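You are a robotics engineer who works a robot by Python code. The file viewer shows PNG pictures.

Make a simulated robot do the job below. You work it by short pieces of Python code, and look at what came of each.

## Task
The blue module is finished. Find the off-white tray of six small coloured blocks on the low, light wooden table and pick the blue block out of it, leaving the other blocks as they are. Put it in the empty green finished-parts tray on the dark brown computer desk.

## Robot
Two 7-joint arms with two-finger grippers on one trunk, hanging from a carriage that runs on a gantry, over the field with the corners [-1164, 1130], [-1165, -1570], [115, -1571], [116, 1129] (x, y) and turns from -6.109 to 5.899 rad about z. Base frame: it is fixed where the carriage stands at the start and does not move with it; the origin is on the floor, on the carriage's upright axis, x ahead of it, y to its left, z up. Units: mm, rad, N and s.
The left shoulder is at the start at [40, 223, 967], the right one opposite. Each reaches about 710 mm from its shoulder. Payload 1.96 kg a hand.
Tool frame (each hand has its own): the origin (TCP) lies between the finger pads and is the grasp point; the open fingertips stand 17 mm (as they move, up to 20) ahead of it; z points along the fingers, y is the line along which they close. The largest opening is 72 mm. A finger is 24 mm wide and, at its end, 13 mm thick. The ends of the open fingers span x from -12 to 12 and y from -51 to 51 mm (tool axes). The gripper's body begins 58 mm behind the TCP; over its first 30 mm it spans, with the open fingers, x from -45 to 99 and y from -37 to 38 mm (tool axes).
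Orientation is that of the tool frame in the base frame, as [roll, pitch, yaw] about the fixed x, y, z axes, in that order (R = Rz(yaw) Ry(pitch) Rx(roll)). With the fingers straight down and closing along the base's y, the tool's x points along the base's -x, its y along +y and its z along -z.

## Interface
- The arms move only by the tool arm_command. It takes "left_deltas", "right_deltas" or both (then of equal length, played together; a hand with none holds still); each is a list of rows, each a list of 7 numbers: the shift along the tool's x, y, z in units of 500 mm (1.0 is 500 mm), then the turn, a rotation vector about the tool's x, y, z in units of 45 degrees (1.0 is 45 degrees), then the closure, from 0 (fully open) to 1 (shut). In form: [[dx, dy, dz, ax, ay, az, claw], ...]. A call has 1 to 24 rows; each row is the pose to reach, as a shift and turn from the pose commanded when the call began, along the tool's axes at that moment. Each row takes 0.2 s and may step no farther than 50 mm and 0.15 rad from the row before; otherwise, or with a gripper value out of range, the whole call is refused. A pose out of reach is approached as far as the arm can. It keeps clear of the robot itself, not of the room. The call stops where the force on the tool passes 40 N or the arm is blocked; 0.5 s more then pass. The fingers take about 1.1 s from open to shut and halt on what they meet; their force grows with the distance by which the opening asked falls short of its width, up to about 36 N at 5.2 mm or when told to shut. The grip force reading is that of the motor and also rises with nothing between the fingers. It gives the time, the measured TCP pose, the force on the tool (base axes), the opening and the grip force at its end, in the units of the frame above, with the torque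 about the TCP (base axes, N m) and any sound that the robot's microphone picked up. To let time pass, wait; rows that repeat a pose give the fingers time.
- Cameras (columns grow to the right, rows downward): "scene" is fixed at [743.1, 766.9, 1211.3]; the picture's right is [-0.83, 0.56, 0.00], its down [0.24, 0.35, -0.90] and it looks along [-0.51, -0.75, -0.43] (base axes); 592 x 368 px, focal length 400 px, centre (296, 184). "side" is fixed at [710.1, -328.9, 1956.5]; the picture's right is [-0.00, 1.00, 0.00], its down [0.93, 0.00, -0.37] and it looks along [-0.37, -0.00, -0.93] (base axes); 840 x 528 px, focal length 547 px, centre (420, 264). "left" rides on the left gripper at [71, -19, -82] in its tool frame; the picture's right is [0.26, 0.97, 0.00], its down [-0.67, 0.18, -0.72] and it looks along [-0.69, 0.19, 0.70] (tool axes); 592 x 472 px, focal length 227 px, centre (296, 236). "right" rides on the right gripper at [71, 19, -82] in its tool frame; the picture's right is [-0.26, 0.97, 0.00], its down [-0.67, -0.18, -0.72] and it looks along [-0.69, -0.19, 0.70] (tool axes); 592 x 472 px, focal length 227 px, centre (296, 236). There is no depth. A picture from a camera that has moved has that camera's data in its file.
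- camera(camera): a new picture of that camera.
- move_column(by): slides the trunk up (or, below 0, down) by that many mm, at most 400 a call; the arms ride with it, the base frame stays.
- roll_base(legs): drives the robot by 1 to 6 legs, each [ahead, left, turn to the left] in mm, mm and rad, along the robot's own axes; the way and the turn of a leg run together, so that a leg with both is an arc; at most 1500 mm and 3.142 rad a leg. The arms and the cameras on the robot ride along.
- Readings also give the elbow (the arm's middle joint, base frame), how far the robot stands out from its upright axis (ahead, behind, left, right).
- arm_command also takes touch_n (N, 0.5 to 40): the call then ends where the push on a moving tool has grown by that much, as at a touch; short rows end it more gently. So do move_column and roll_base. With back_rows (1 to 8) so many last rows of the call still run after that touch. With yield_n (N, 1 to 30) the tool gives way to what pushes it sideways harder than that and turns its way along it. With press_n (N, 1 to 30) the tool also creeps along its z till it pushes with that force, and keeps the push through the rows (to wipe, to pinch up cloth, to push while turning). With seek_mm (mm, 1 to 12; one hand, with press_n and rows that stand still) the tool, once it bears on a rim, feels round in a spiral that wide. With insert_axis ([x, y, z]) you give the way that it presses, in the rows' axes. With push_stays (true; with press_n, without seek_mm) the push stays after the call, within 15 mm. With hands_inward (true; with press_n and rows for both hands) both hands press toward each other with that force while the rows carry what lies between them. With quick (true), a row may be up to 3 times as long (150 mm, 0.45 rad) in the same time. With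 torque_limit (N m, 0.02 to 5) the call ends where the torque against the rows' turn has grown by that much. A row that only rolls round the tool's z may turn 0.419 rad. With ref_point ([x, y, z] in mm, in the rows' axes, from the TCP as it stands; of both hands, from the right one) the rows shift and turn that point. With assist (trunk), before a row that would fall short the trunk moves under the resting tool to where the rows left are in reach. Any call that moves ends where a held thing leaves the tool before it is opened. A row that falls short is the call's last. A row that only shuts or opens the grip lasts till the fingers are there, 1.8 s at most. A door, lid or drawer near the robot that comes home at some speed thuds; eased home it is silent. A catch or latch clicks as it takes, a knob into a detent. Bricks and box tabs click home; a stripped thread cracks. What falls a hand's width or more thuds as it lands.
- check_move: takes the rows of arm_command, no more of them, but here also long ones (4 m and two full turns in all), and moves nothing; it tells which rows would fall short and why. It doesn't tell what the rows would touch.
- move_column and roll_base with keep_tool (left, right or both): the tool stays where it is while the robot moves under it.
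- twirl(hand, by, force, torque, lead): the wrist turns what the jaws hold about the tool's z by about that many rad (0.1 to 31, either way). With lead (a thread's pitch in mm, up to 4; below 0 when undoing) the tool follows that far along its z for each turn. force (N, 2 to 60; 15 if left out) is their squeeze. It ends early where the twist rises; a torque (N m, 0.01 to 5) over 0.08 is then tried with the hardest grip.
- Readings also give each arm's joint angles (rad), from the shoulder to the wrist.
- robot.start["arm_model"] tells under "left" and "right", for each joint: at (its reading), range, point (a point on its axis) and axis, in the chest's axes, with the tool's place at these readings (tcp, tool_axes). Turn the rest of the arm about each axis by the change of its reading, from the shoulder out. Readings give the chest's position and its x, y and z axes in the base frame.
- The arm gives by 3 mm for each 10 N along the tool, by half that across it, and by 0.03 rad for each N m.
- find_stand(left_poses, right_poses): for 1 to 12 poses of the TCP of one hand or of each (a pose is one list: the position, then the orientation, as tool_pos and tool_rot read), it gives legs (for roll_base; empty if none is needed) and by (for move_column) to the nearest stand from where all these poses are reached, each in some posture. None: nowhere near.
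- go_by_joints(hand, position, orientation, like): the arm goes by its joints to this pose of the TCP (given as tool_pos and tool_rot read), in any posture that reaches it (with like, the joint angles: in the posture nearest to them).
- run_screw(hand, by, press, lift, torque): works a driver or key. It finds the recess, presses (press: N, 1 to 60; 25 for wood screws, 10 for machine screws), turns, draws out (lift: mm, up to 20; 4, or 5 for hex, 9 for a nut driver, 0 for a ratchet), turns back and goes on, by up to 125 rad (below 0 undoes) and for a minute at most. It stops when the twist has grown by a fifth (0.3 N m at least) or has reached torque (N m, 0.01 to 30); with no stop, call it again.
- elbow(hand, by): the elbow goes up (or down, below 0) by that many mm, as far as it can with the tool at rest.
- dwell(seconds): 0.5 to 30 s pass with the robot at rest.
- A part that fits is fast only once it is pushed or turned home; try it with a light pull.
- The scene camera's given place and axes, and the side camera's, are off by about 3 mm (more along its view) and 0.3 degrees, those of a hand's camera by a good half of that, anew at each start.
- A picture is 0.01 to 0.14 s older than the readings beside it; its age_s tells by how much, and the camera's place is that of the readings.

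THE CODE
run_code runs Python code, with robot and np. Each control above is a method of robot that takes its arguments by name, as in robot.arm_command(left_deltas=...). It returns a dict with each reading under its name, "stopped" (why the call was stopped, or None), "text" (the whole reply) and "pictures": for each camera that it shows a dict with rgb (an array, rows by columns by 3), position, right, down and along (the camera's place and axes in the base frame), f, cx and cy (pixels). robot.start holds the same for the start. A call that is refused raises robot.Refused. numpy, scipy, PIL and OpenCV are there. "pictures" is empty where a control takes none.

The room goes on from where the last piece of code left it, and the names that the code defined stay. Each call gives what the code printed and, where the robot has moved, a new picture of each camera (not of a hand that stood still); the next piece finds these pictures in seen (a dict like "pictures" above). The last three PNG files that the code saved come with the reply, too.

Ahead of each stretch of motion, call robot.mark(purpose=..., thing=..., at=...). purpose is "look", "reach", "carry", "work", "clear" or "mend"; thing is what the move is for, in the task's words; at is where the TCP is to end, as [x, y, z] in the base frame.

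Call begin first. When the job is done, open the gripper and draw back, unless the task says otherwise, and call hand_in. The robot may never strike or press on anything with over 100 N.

Request:
begin()

```text
The code runs in /workdir/runs/start0.
time: 0.0
left_tool_pos: [316.0, 399.3, 835.9]
left_tool_rot: [-3.141, 0.001, 3.141]
left_ft_force: [-0.1, 0.4, 0.0]
left_moment: [0.03, 0.02, 0.04]
left_gripper_width: 72.2
left_grasp_force: 0.0
left_joint angles: [2.498, -0.096, -0.953, 1.988, -0.742, -0.658, -0.311]
left_elbow: [209.1, 222.3, 1166.0]
right_tool_pos: [253.3, 35.7, 842.5]
right_tool_rot: [-3.14, 0.0, -3.141]
right_ft_force: [0.2, 0.1, 0.0]
right_moment: [-0.01, -0.01, 0.02]
right_gripper_width: 72.2
right_grasp_force: 0.1
right_joint angles: [2.327, -0.066, 1.368, 1.925, 1.037, -0.613, 0.513]
right_elbow: [232.4, -177.9, 1139.1]
trunk travel left (down, up): [-450.0, 390.0]
robot x, y, heading: [-0.1, -0.2, 0.0]
stands out: [362.0, 94.0, 451.0, 277.0]
chest position: [0.2, -0.8, 967.6]
chest axes: [[1.0, 0.0, 0.0], [0.0, 1.0, 0.0], [0.0, 0.0, 1.0]]
at 0 s; pictures: scene, right, left, side
```

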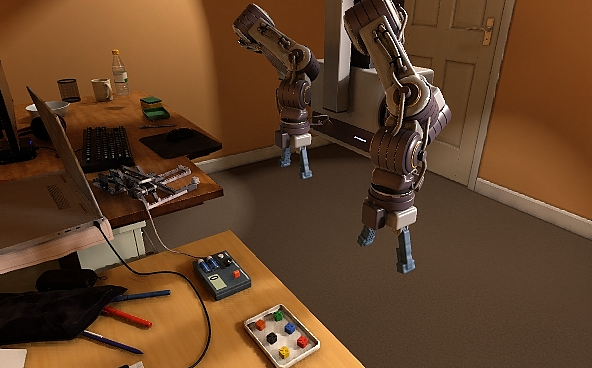

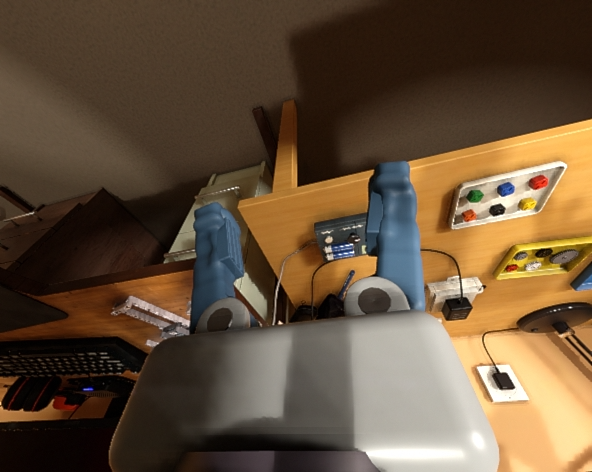

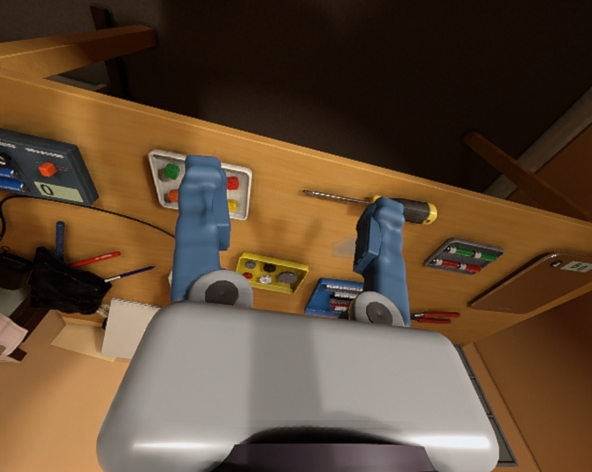

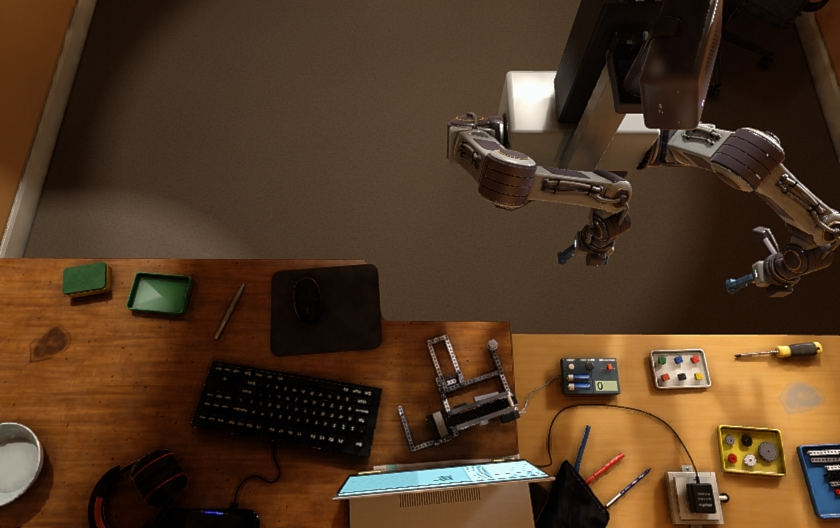

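```python
from PIL import Image
import cv2
S=robot.start
print(S.keys())
for k,p in S['pictures'].items():
    print(k,{a:(b if a!='rgb' else b.shape) for a,b in p.items()})
print(S['arm_model'])
def crop(p,box,s,name):
    im=Image.fromarray(p['rgb']).crop(box); im=im.resize((im.width*s,im.height*s),Image.BICUBIC); im.save(name)
P=S['pictures']
crop(P['side'],(630,330,730,410),10,'a.png')
crop(P['scene'],(230,290,340,368),10,'b.png')
crop(P['right'],(435,145,585,245),7,'c.png')
```

```text
dict_keys(['stopped', 'text', 'time', 'left_tool_pos', 'left_tool_rot', 'left_ft_force', 'left_moment', 'left_gripper_width', 'left_grasp_force', 'left_joint angles', 'left_elbow', 'right_tool_pos', 'right_tool_rot', 'right_ft_force', 'right_moment', 'right_gripper_width', 'right_grasp_force', 'right_joint angles', 'right_elbow', 'trunk travel left (down, up)', 'robot x, y, heading', 'stands out', 'chest position', 'chest axes', 'pictures', 'arm_model'])
scene {'position': array([ 743.1,  766.9, 1211.3]), 'right': array([-0.8293,  0.5589,  0.    ]), 'down': array([ 0.239 ,  0.3546, -0.9039]), 'along': array([-0.5052, -0.7496, -0.4277]), 'f': 399.7, 'cx': 296.0, 'cy': 184.0, 'age_s': 0.07, 'rgb': (368, 592, 3)}
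right {'position': array([182.3,  54.9, 923. ]), 'right': array([2.603e-01, 9.655e-01, 2.000e-04]), 'down': array([ 0.674 , -0.1819,  0.716 ]), 'along': array([ 0.6914, -0.1863, -0.6981]), 'f': 227.2, 'cx': 296.0, 'cy': 236.0, 'age_s': 0.026, 'rgb': (472, 592, 3)}
left {'position': array([245.6, 379.3, 916.8]), 'right': array([-2.612e-01,  9.654e-01,  7.000e-04]), 'down': array([0.6755, 0.1822, 0.7145]), 'along': array([ 0.6896,  0.187 , -0.6997]), 'f': 227.2, 'cx': 296.0, 'cy': 236.0, 'age_s': 0.03, 'rgb': (472, 592, 3)}
side {'position': array([ 710.1, -328.9, 1956.5]), 'right': array([-0.0018,  1.    ,  0.    ]), 'down': array([ 0.929 ,  0.0017, -0.37  ]), 'along': array([-3.70e-01, -7.00e-04, -9.29e-01]), 'f': 546.6, 'cx': 420.0, 'cy': 264.0, 'age_s': 0.057, 'rgb': (528, 840, 3)}
{'left': {'at': [2.49704, -0.09547, -0.9533, 1.98828, -0.74089, -0.65799, -0.31067], 'range': [[-1.15192, 2.96706], [-0.40143, 2.56563], [-2.56563, 2.56563], [0.03491, 2.51327], [-1.46608, 1.46608], [-2.00713, 2.00713], [-3.00197, 3.00197]], 'point': [[40.0, 157.9, 0.0], [40.0, 222.7, 0.0], [86.8, 215.2, 62.2], [210.0, 220.4, 199.4], [276.5, 386.3, 97.3], [316.9, 399.3, 42.4], [316.9, 399.3, -12.6]], 'axis': [[0.0, -1.0, 0.0], [-0.7993, 0.0, 0.6009], [-0.5982, 0.0953, -0.7957], [-0.6186, 0.5763, 0.534], [0.7533, 0.2419, 0.6115], [0.3057, -0.9521, 0.0], [0.0001, 0.0001, 1.0]], 'slides': [False, False, False, False, False, False, False], 'tcp': [316.9, 399.3, -130.6], 'tool_axes': [[-1.0, -0.0001, 0.0001], [-0.0001, 1.0, -0.0001], [-0.0001, -0.0001, -1.0]]}, 'right': {'at': [2.326, -0.06667, 1.36904, 1.9244, 1.03725, -0.61313, 0.51225], 'range': [[-1.15192, 2.96706], [-0.40143, 2.56563], [-2.56563, 2.56563], [0.03491, 2.51327], [-1.46608, 1.46608], [-2.00713, 2.00713], [-3.00197, 3.00197]], 'point':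 [[40.0, -157.9, 0.0], [40.0, -222.7, 0.0], [96.8, -217.5, 53.5], [231.8, -178.2, 173.0], [217.5, 15.3, 104.2], [252.3, 34.9, 47.4], [252.3, 35.0, -7.6]], 'axis': [[0.0, -1.0, 0.0], [0.6855, 0.0, -0.7281], [0.7265, 0.0667, 0.684], [-0.6813, 0.1999, 0.7042], [-0.7126, -0.401, -0.5757], [0.4905, -0.8714, -0.0002], [0.0002, 0.0003, -1.0]], 'slides': [False, False, False, False, False, False, False], 'tcp': [252.3, 35.0, -125.6], 'tool_axes': [[-1.0, -0.0004, -0.0002], [-0.0004, 1.0, 0.0003], [0.0002, 0.0003, -1.0]]}}
at 0 s; pictures: a.png, b.png, c.png
```

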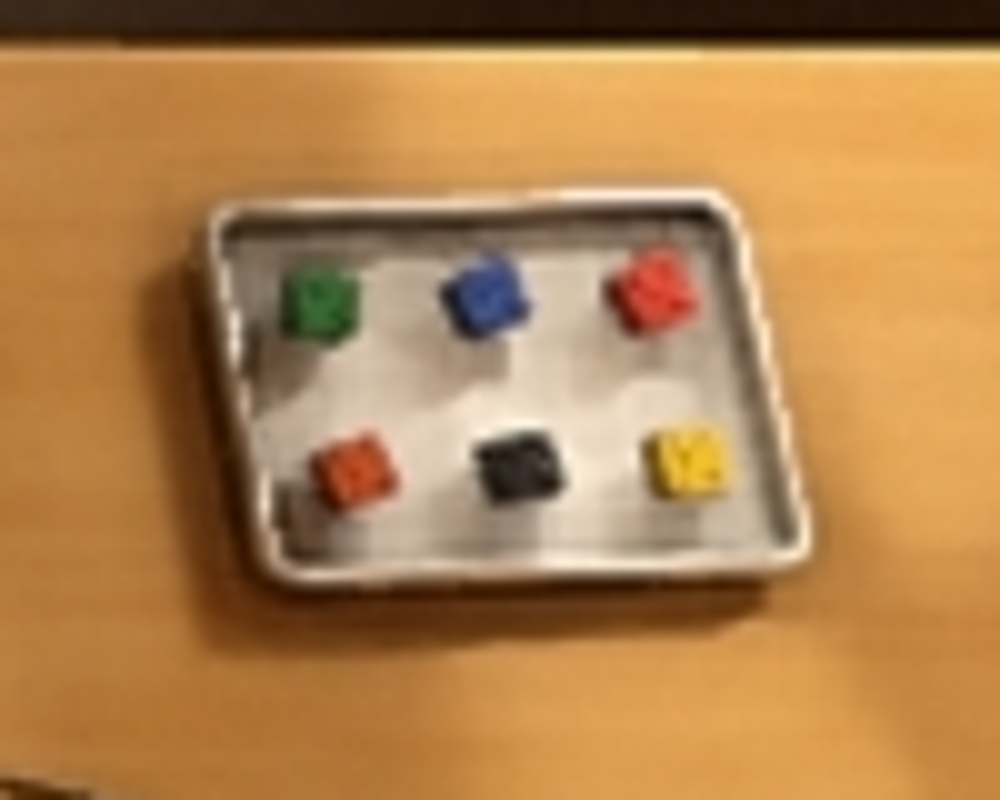

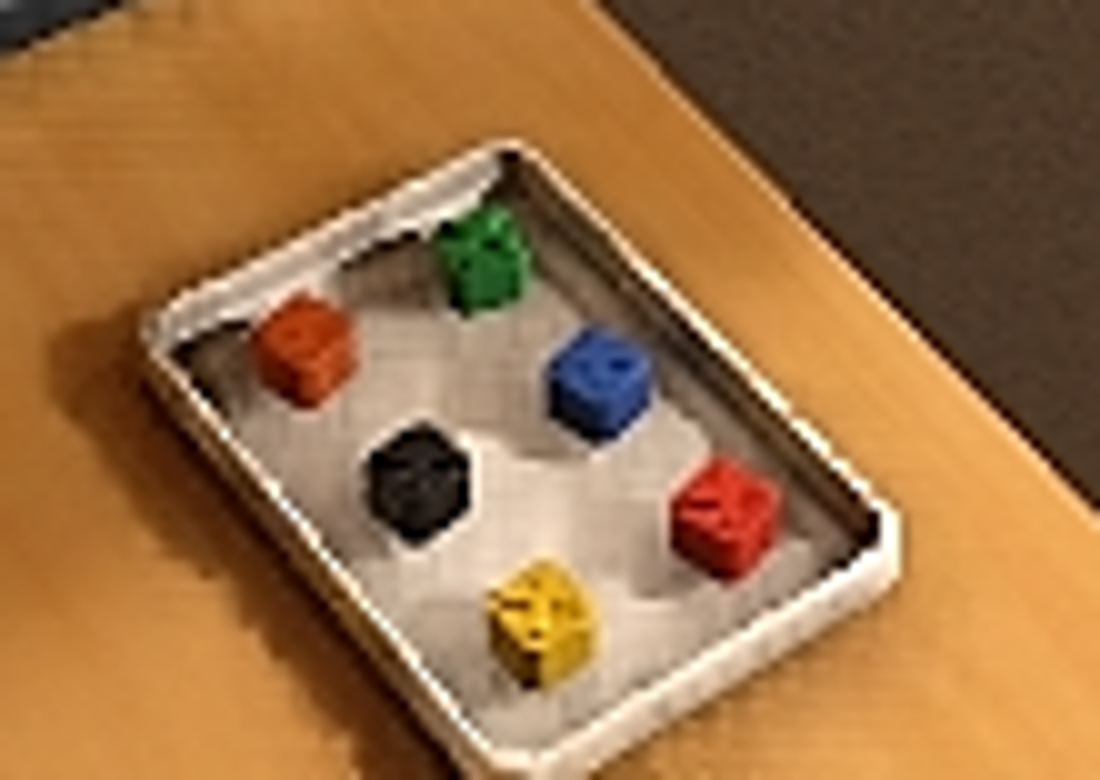

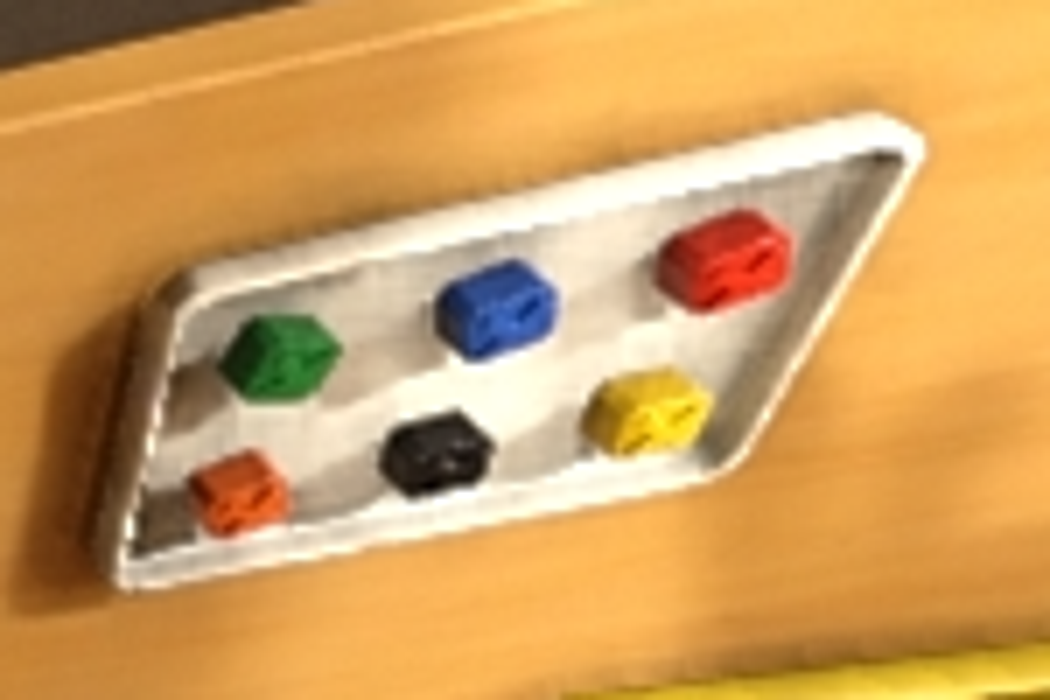

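```python
def ray(p,u,v):
    d=p['along']+p['right']*(u-p['cx'])/p['f']+p['down']*(v-p['cy'])/p['f']
    return np.array(p['position'],float),d/np.linalg.norm(d)
def tri(obs):
    A=np.zeros((3,3));b=np.zeros(3)
    R=[ray(*o) for o in obs]
    for o,d in R:
        M=np.eye(3)-np.outer(d,d);A+=M;b+=M@o
    x=np.linalg.solve(A,b)
    return x,[round(float(np.linalg.norm(np.cross(x-o,d))),1) for o,d in R]
def onz(p,u,v,z):
    o,d=ray(p,u,v);return o+d*(z-o[2])/d[2]
def proj(p,x):
    r=np.array(x,float)-p['position'];z=r@p['along']
    return np.array([p['cx']+p['f']*(r@p['right'])/z,p['cy']+p['f']*(r@p['down'])/z])
np.set_printoptions(precision=1,suppress=True)
a={'g':(320,303),'b':(487,297),'r':(655,292),'o':(354,470),'k':(518,466),'y':(688,462)}
b={'g':(484,258),'b':(598,384),'r':(725,518),'o':(305,350),'k':(418,484),'y':(543,624)}
c={'g':(281,358),'b':(497,310),'r':(725,260),'o':(239,492),'k':(437,453),'y':(648,412)}
B={}
for k in a:
    obs=[(P['side'],630+a[k][0]/10,330+a[k][1]/10),(P['scene'],230+b[k][0]/10,290+b[k][1]/10),(P['right'],435+c[k][0]/7,145+c[k][1]/7)]
    B[k]=tri(obs)[0]
    print(k,tri(obs),tri(obs[:2]))
crop(P['side'],(50,245,210,335),6,'a.png')
crop(P['scene'],(120,80,200,135),12,'b.png')
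crop(P['left'],(135,135,265,235),8,'c.png')
```

```text
g (array([439.3, 255.1, 648.4]), [2.6, 1.7, 2.2]) (array([437.9, 254.2, 645.2]), [1.0, 1.0])
b (array([438.1, 294.9, 648.3]), [2.4, 1.8, 1.7]) (array([437. , 294.3, 645.7]), [1.5, 1.5])
r (array([436.9, 334.8, 648.4]), [2.2, 1.7, 1.2]) (array([435.9, 334.6, 646.5]), [1.6, 1.6])
o (array([479.2, 256.8, 647.7]), [2.4, 1.7, 1.9]) (array([478.4, 255.7, 645.2]), [1.4, 1.4])
k (array([478.1, 296.2, 647.4]), [2.5, 1.8, 1.9]) (array([477.1, 295.3, 644.6]), [1.3, 1.3])
y (array([476.8, 336.2, 648.1]), [2.0, 1.4, 1.5]) (array([476. , 335.6, 645.7]), [1.0, 1.0])
at 0 s; pictures: a.png, b.png, c.png
```

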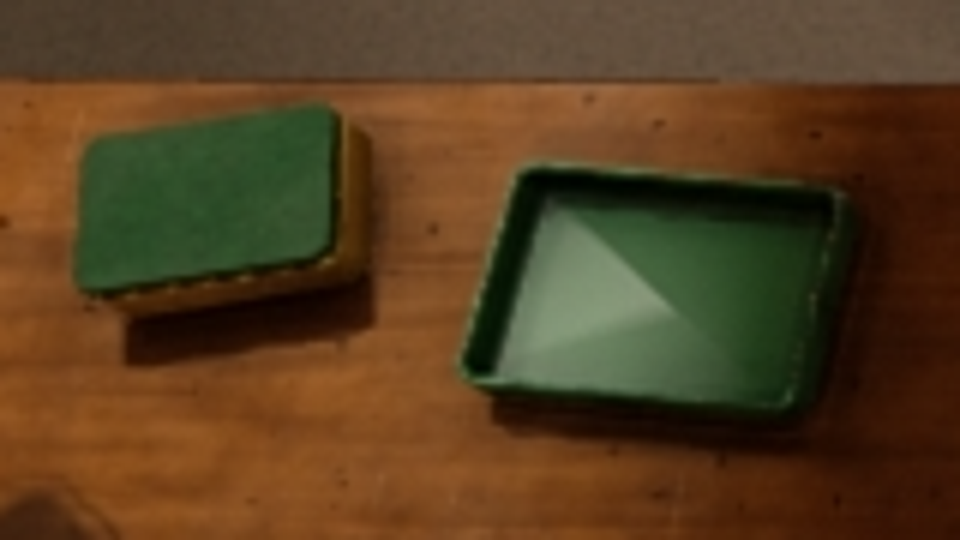

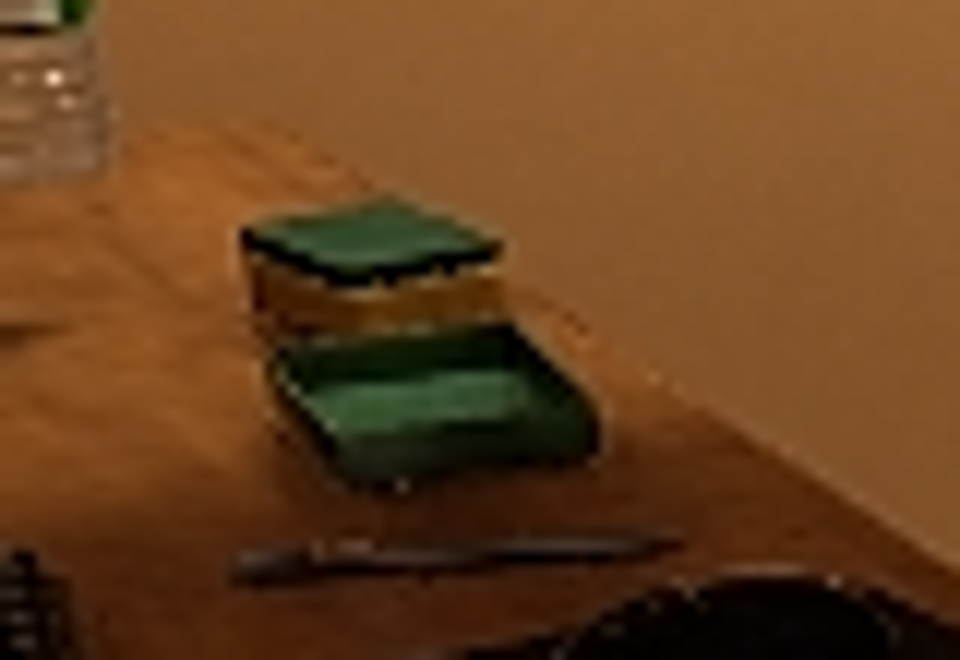

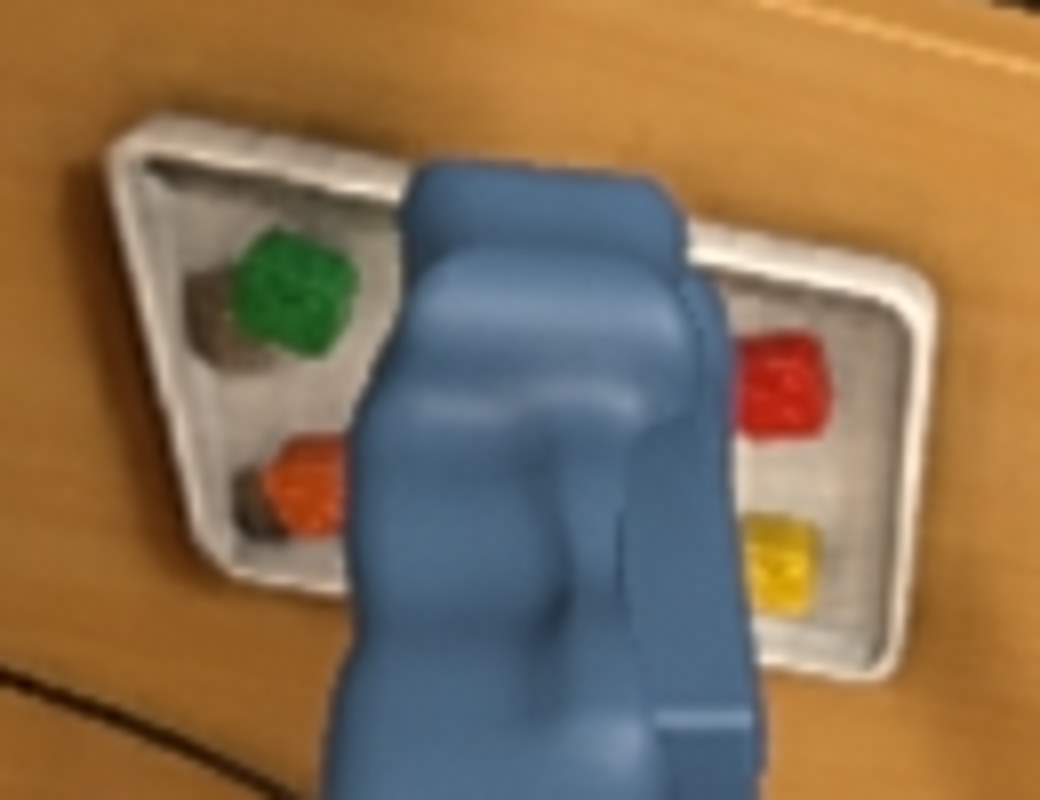

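```python
# green tray rim corners
sa=[(520,163),(850,190),(797,415),(460,378)]
sb=[(512,322),(600,410),(345,452),(268,352)]
G=[]
for (u,v),(u2,v2) in zip(sa,sb):
    r=tri([(P['side'],50+u/6,245+v/6),(P['scene'],120+u2/12,80+v2/12)]);print(r);G.append(r[0])
print(np.mean(G,0))
# white tray rim
wa=[(212,207),(728,190),(812,563),(268,578)]
wb=[(512,140),(900,515),(520,772),(140,328)]
wc=[(182,297),(928,142),(735,478),(115,592)]
for (u,v),(u2,v2),(u3,v3) in zip(wa,wb,wc):
    print(tri([(P['side'],630+u/10,330+v/10),(P['scene'],230+u2/10,290+v2/10),(P['right'],435+u3/7,145+v3/7)]))
# left cam green block
print(tri([(P['left'],135+293/8,135+292/8),(P['right'],435+281/7,145+358/7)]))
print(tri([(P['left'],135+293/8,135+292/8),(P['right'],435+281/7,145+358/7),(P['side'],662,360.3),(P['scene'],278.4,315.8)]))
# table corner (light table), desk corner
print(tri([(P['side'],514,334),(P['scene'],230,230),(P['right'],238.5,206)]))
print(tri([(P['side'],511,321.5),(P['scene'],223,189)]))
crop(P['scene'],(0,0,592,368),2,'a.png')
crop(P['side'],(0,0,840,528),2,'b.png')
crop(P['right'],(485,177,527,203),24,'c.png')
```

```text
(array([ 261. , -988.4,  769.3]), [2.1, 2.1])
(array([ 271. , -859.7,  767.4]), [1.9, 1.9])
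(array([ 358. , -866.9,  764. ]), [0.4, 0.4])
(array([ 347.1, -994.2,  769.2]), [1.3, 1.3])
[ 309.3 -927.3  767.5]
(array([417. , 231.5, 649.3]), [2.8, 2.1, 1.8])
(array([413.1, 354.7, 652.7]), [2.3, 1.6, 1.5])
(array([499.5, 360.7, 650.3]), [2.0, 1.9, 2.0])
(array([503.8, 234.2, 648.5]), [3.8, 1.6, 3.4])
(array([442.2, 259.5, 644.3]), [2.6, 2.6])
(array([439.4, 257. , 646.5]), [4.3, 3.1, 3.7, 1.4])
(array([374.2, -95. , 638.2]), [4.1, 2.2, 3.8])
(array([ 372.7, -122.7,  750.7]), [2.1, 2.1])
at 0 s; pictures: a.png, b.png, c.png
```

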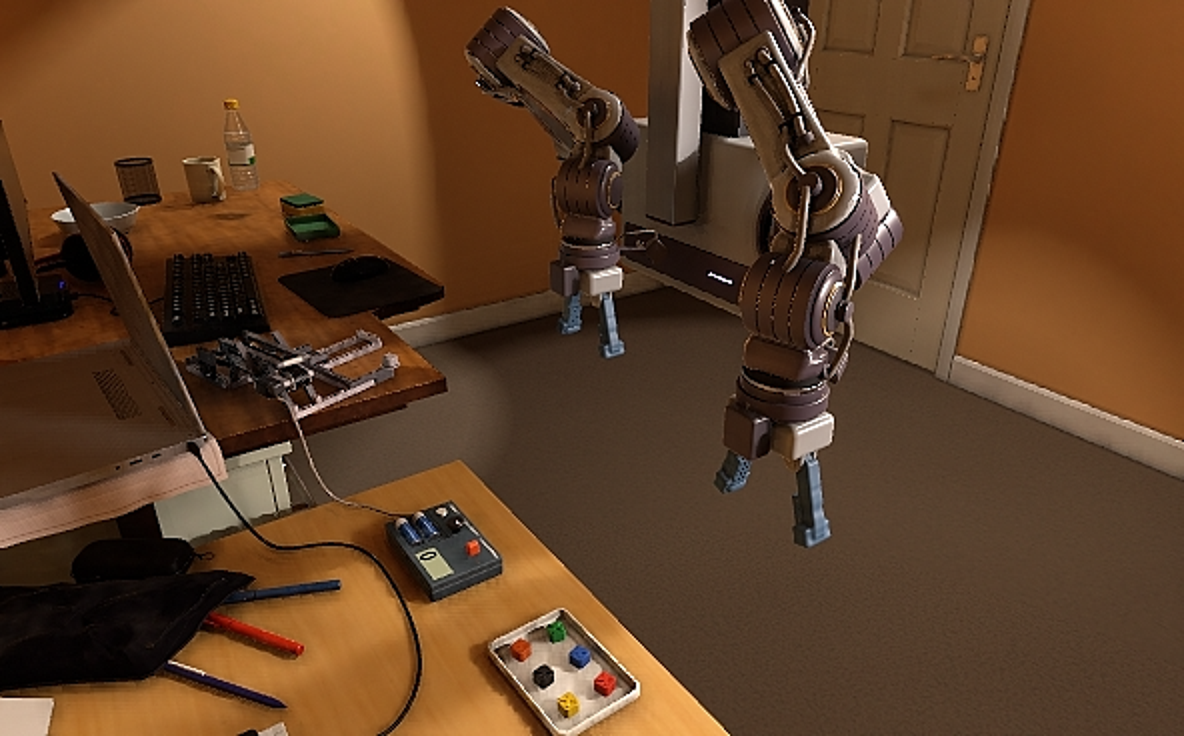

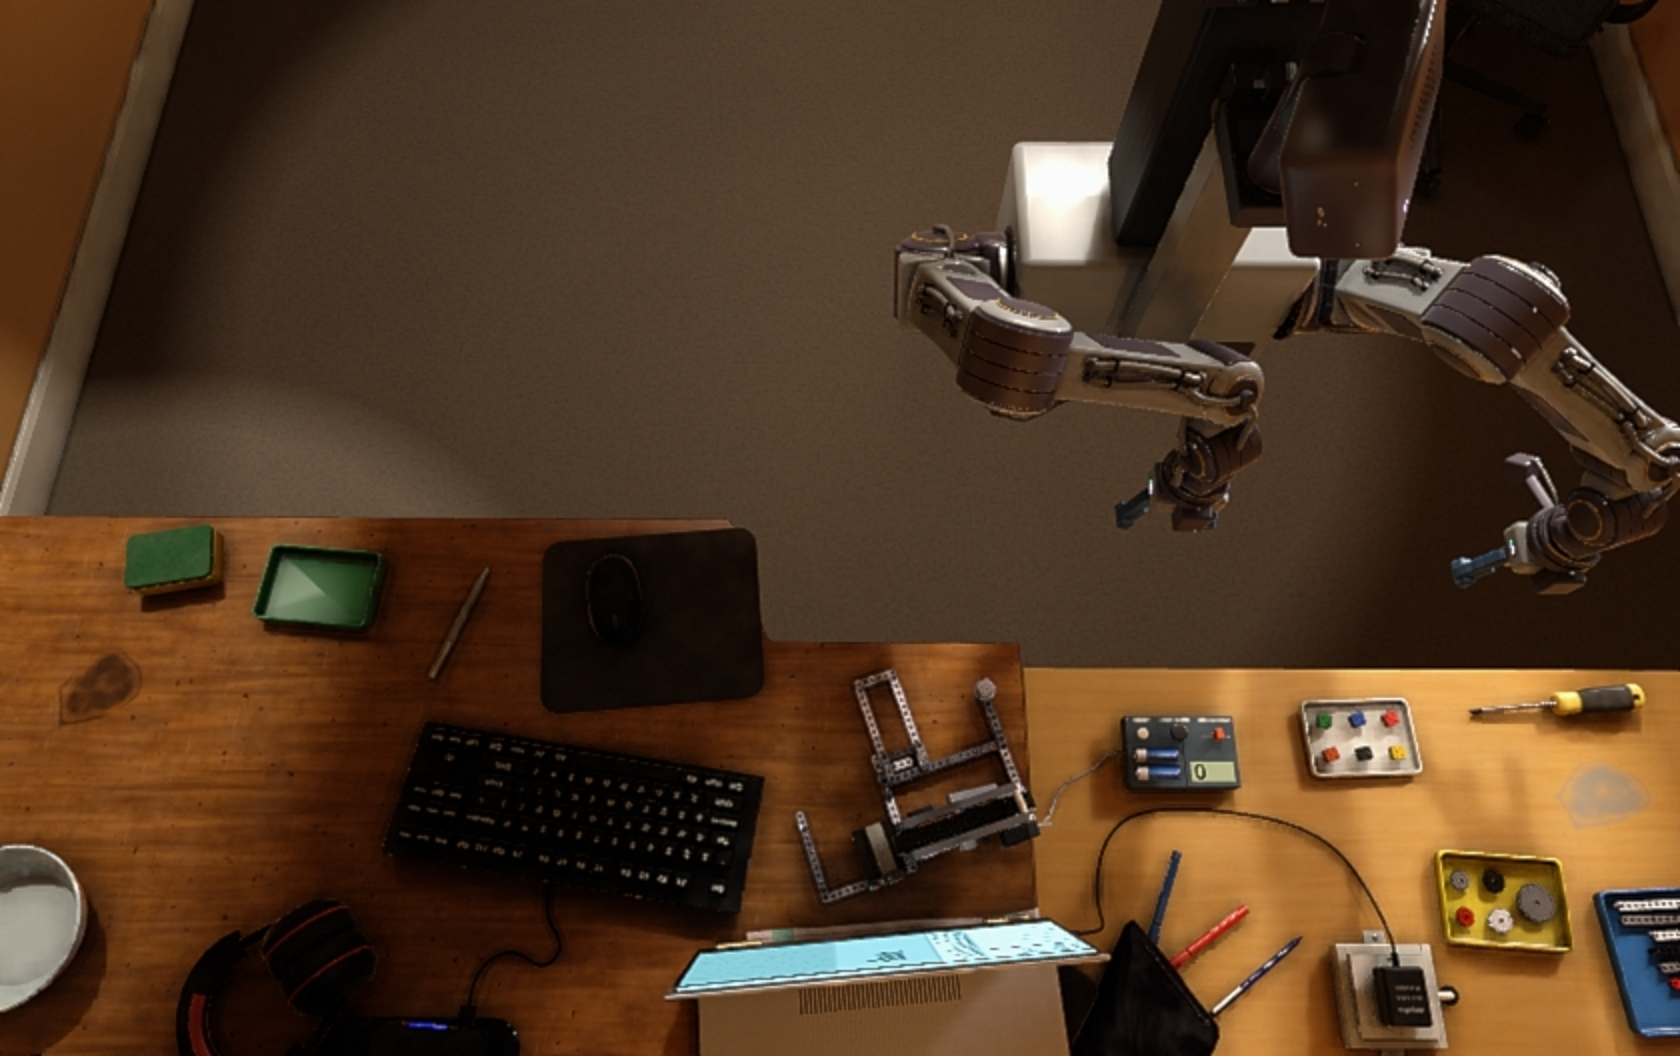

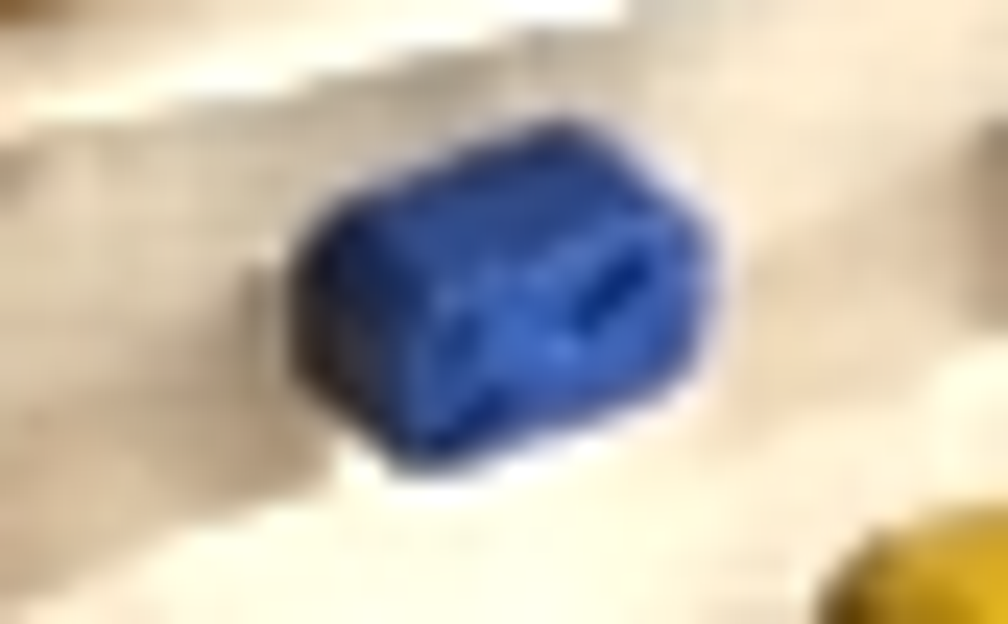

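```python
from scipy.optimize import least_squares, minimize
from scipy.spatial.transform import Rotation as Rot
def boxpts(x,y,z0,w,h,yaw):
    c,s=np.cos(yaw),np.sin(yaw)
    return np.array([[x+c*a*w/2-s*b*w/2,y+s*a*w/2+c*b*w/2,z] for z in (z0,z0+h) for a,b in ((1,1),(1,-1),(-1,-1),(-1,1))])
def blueness(rgb):
    r=rgb.astype(float); return (r[...,2]-r[...,0])
def sil(p,pts,box,off=(0,0),ss=8,blur=0.6):
    uv=np.array([proj(p,q) for q in pts])+off
    uv=(uv-box[:2])*ss-0.5
    hull=cv2.convexHull(uv.astype(np.float32))
    m=np.zeros(((box[3]-box[1])*ss,(box[2]-box[0])*ss),np.uint8)
    cv2.fillConvexPoly(m,np.round(hull*16).astype(np.int32),255,cv2.LINE_AA,4)
    m=cv2.GaussianBlur(m.astype(np.float32)/255,(0,0),blur*ss)
    return cv2.resize(m,(box[2]-box[0],box[3]-box[1]),interpolation=cv2.INTER_AREA)
boxes={'side':np.array([671,353,686,367]),'scene':np.array([282,320,298,337]),'right':np.array([494,179,518,200])}
M={}
for k,bx in boxes.items():
    r=P[k]['rgb'][bx[1]:bx[3],bx[0]:bx[2]].astype(float)
    red=r[...,0]
    bg=np.percentile(red,70); fg=np.percentile(red,8)
    t=(r[...,2]-r[...,0])/(r.sum(-1)+30)
    M[k]=np.clip((t-np.percentile(t,30))/(0.2),0,1)
for yaw in range(-45,46,5):
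    out=[]
    for k,bx in boxes.items():
        f=lambda q:((sil(P[k],boxpts(438,295,641,q[2],q[3],np.radians(yaw)),bx,q[:2])-M[k])**2).sum()
        r=minimize(f,[0,0,16,12],method='Nelder-Mead',options=dict(initial_simplex=np.array([0,0,16,12])+np.vstack([np.zeros(4),np.eye(4)]),xatol=.05,fatol=.01))
        out.append((round(r.fun,2),r.x))
    print(yaw,out)
print('mouse',tri([(P['side'],306,298),(P['scene'],181,130)]))
print('sponge',tri([(P['side'],85,278),(P['scene'],151,100)]))
for n,uv in {'bottle base':(122,94),'mug base':(103,100),'pen cup':(71,101),'desk far corner':(140,90)}.items(): print(n,onz(P['scene'],*uv,750))
print('desk edge',onz(P['side'],200,259,750))
```

```text
-45 [(np.float64(1.74), array([-0.4, -0.9, 12.7, 13.7])), (np.float64(5.86), array([-0.1, -0.4, 16.5,  8.5])), (np.float64(14.39), array([ 2.5,  2. , 15.3,  9.1]))]
-40 [(np.float64(1.69), array([-0.4, -0.9, 12.6, 13.9])), (np.float64(6.56), array([-0.1, -0.6, 17.3,  7.3])), (np.float64(15.44), array([ 2.2,  1.8, 14.4, 10.2]))]
-35 [(np.float64(1.68), array([-0.4, -0.9, 12.4, 14. ])), (np.float64(7.16), array([-0.1, -0.9, 18. ,  6.1])), (np.float64(15.64), array([ 2. ,  1.5, 13.6, 11.5]))]
-30 [(np.float64(1.66), array([-0.6, -0.8, 11.9, 15.6])), (np.float64(7.33), array([-0.1, -0.6, 17.7,  7. ])), (np.float64(14.96), array([ 1.8,  1.4, 12.9, 12. ]))]
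-25 [(np.float64(1.69), array([-0.6, -0.8, 11.8, 16. ])), (np.float64(6.98), array([-0. , -0.3, 16.7,  8.5])), (np.float64(13.86), array([ 1.6,  1.3, 12.4, 12.6]))]
-20 [(np.float64(1.83), array([-0.4, -0.9, 12.3, 13.7])), (np.float64(6.31), array([-0. , -0.1, 16. ,  9.7])), (np.float64(12.48), array([ 1.5,  1.3, 12.1, 13. ]))]
-15 [(np.float64(1.86), array([-0.5, -0.8, 12.1, 15.1])), (np.float64(5.5), array([-0. ,  0.1, 15.1, 10.9])), (np.float64(11.0), array([ 1.4,  1.2, 11.8, 13.4]))]
-10 [(np.float64(1.97), array([-0.3, -0.9, 12.6, 13. ])), (np.float64(4.66), array([-0. ,  0.2, 14.7, 11.5])), (np.float64(9.57), array([ 1.4,  1.2, 11.7, 13.2]))]
-5 [(np.float64(2.02), array([-0.4, -0.9, 12.7, 13. ])), (np.float64(3.93), array([-0. ,  0.4, 14.3, 12.2])), (np.float64(8.16), array([ 1.4,  1.3, 11.7, 13.2]))]
0 [(np.float64(1.99), array([-0.3, -0.9, 12.8, 12.9])), (np.float64(3.34), array([-0. ,  0.3, 14.2, 12. ])), (np.float64(6.86), array([ 1.4,  1.3, 11.8, 13.1]))]
5 [(np.float64(1.87), array([ 0.2, -1.1, 14.5,  7.1])), (np.float64(2.92), array([-0. ,  0.4, 13.9, 12.6])), (np.float64(5.71), array([ 1.4,  1.4, 12. , 12.9]))]
10 [(np.float64(1.73), array([ 0.3, -1.2, 15.1,  5.5])), (np.float64(2.69), array([-0. ,  0.4, 13.8, 12.6])), (np.float64(4.76), array([ 1.5,  1.5, 12.3, 12.4]))]
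15 [(np.float64(1.62), array([ 0.3, -1.2, 15.2,  5.3])), (np.float64(2.65), array([-0. ,  0.4, 13.9, 12.4])), (np.float64(4.11), array([ 1.6,  1.6, 12.5, 12.1]))]
20 [(np.float64(1.58), array([ 0.3, -1.2, 15.3,  5.2])), (np.float64(2.83), array([-0.1,  0.3, 14.1, 12.2])), (np.float64(3.92), array([ 1.7,  1.7, 13. , 11.8]))]
25 [(np.float64(1.59), array([ 0.3, -1.2, 15.3,  5.5])), (np.float64(3.18), array([-0.1,  0.2, 14.4, 11.4])), (np.float64(4.29), array([ 1.9,  1.8, 13.5, 11. ]))]
30 [(np.float64(1.63), array([ 0.2, -1.1, 14.8,  6.7])), (np.float64(3.71), array([-0.1,  0.1, 14.7, 11.1])), (np.float64(5.56), array([ 2. ,  1.9, 14. , 10.4]))]
35 [(np.float64(1.68), array([ 0.1, -1.1, 14.3,  8.4])), (np.float64(4.38), array([-0.1, -0. , 15.2, 10.4])), (np.float64(7.86), array([ 2.2,  2. , 14.6,  9.8]))]
40 [(np.float64(1.71), array([-0.1, -1. , 13.7, 10.3])), (np.float64(5.11), array([-0.1, -0.2, 15.8,  9.4])), (np.float64(11.12), array([ 2.3,  2.2, 15.3,  9.1]))]
45 [(np.float64(1.74), array([-0.4, -0.9, 12.7, 13.7])), (np.float64(5.86), array([-0.1, -0.4, 16.5,  8.5])), (np.float64(14.39), array([ 2.5,  2. , 15.3,  9.1]))]
mouse (array([ 322.6, -587.3,  779.1]), [1.8, 1.8])
sponge (array([  279.1, -1098.2,   779.8]), [1.6, 1.6])
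bottle base [  335.7 -1440.6   750. ]
mug base [  442.4 -1355.8   750. ]
pen cup [  574.  -1420.1   750. ]
desk far corner [  233.3 -1487.1   750. ]
desk edge [ 217.7 -854.5  750. ]
at 0 s; pictures: none, as the robot has not moved
```

```python
def Rof(rpy): return Rot.from_euler('xyz',rpy).as_matrix()
def Rdown(yaw): return Rot.from_euler('z',yaw).as_matrix()@np.diag([-1.,1,-1])
def rows_for(st,poses,hand='left'):
    p0=np.array(st[hand+'_tool_pos']);R0=Rof(st[hand+'_tool_rot'])
    out=[]
    for p,R,c in poses:
        d=R0.T@(np.array(p)-p0)/500
        w=Rot.from_matrix(R0.T@R).as_rotvec()/(np.pi/4)
        out.append([*map(float,d),*map(float,w),float(c)])
    return out
def ease(t): return 0.5-0.5*np.cos(np.pi*t)
def line(st,p1,R1,c0,c1,n,hand='left',via=None):
    p0=np.array(st[hand+'_tool_pos']);R0=Rof(st[hand+'_tool_rot']);p1=np.array(p1,float)
    w=Rot.from_matrix(R0.T@R1).as_rotvec();ps=[]
    for i in range(1,n+1):
        s=ease(i/n)
        p=p0+(p1-p0)*s if via is None else (1-s)**2*p0+2*s*(1-s)*np.array(via)+s*s*p1
        ps.append((p,R0@Rot.from_rotvec(w*s).as_matrix(),c0+(c1-c0)*min(1,i/max(1,n-2))))
    return rows_for(st,ps,hand)
st=S
Rg=Rdown(np.radians(17))
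r1=line(st,[439.5,296,702],Rg,0,0.66,9,via=[425,308,790])
print(np.round(np.linalg.norm(np.diff(np.vstack([np.zeros(3),np.array(r1)[:,:3]]),axis=0),axis=1)*500))
print(robot.check_move(left_deltas=r1+rows_for(st,[([439.5,296,660],Rg,.66),([439.5,296,740],Rg,1),([309,260,845],Rdown(0),1),([309,260,770],Rdown(0),1)]))['text'])
```

```text
[ 9. 25. 35. 38. 36. 31. 24. 16.  5.]
every row is in reach
at 0 s; pictures: scene, side
```

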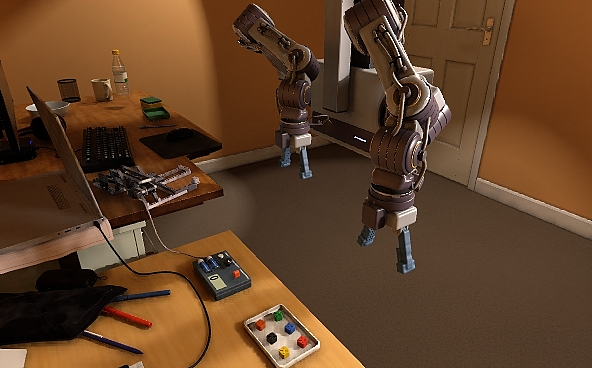

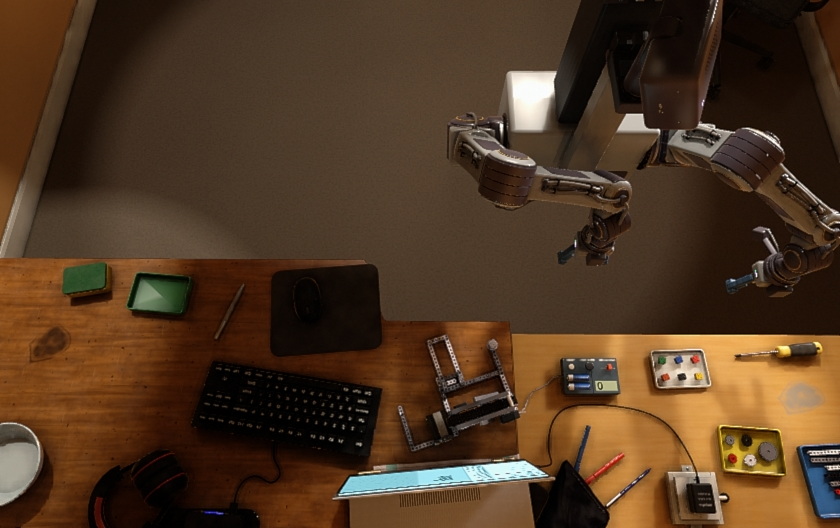

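```python
robot.mark(purpose="reach",thing="blue block",at=[439.5,296,702])
st=robot.arm_command(left_deltas=r1)
print(st['text'])
Q=st['pictures'];print(Q.keys())
crop(Q['left'],(196,90,396,240),5,'a.png')
```

```text
time: 2.5
left_tool_pos: [440.1, 296.1, 702.7]
left_tool_rot: [3.138, 0.003, -2.843]
left_ft_force: [0.1, 0.1, 0.0]
left_moment: [-0.01, 0.04, -0.01]
left_gripper_width: 23.8
left_grasp_force: 0.1
left_joint angles: [2.084, -0.087, -0.461, 1.541, -0.513, -0.538, 0.412]
left_elbow: [279.6, 210.2, 1073.0]
right_tool_pos: [253.3, 35.7, 842.4]
right_tool_rot: [-3.14, 0.0, -3.141]
right_ft_force: [-0.4, -0.2, 1.3]
right_moment: [-0.01, 0.0, -0.02]
right_gripper_width: 72.2
right_grasp_force: 0.1
right_joint angles: [2.327, -0.066, 1.368, 1.925, 1.037, -0.613, 0.513]
right_elbow: [232.4, -177.9, 1139.1]
left joints allow a turn about the tool's z of: [3.84, -3.491]
trunk travel left (down, up): [-450.0, 390.0]
robot x, y, heading: [-0.1, -0.2, 0.0]
stands out: [488.0, 94.0, 342.0, 277.0]
chest position: [0.2, -0.8, 967.6]
chest axes: [[1.0, 0.0, 0.0], [0.0, 1.0, 0.0], [0.0, 0.0, 1.0]]
dict_keys([])
Traceback (most recent call last):
  File "code6", line 6, in <module>
    crop(Q['left'],(196,90,396,240),5,'a.png')
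         ~^^^^^^^^
KeyError: 'left'
at 2 s; pictures: scene, left, side
```

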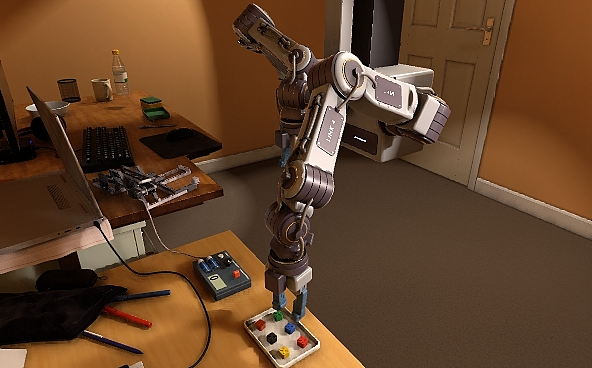

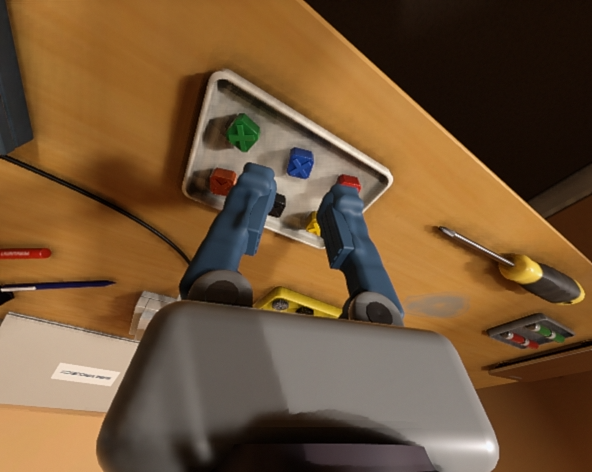

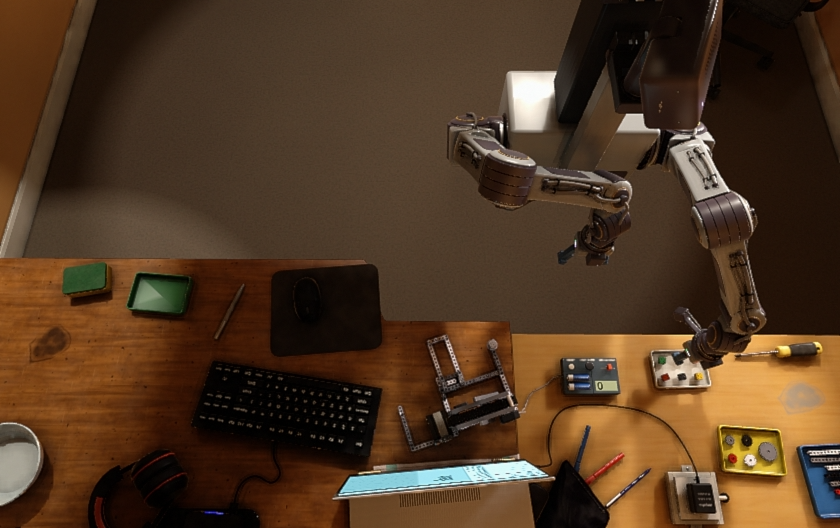

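```python
Q=dict(seen)
print({a:b for a,b in Q['left'].items() if a!='rgb'})
crop(Q['left'],(196,60,406,250),5,'a.png')
crop(Q['left'],(276,138,326,188),20,'b.png')
crop(Q['scene'],(240,270,330,368),10,'c.png')
```

```text
{'position': array([378.3, 257. , 784. ]), 'right': array([-0.5,  0.8,  0. ]), 'down': array([0.6, 0.4, 0.7]), 'along': array([ 0.6,  0.4, -0.7]), 'f': 227.2, 'cx': 296.0, 'cy': 236.0, 'age_s': 0.032}
at 2 s; pictures: a.png, b.png, c.png
```

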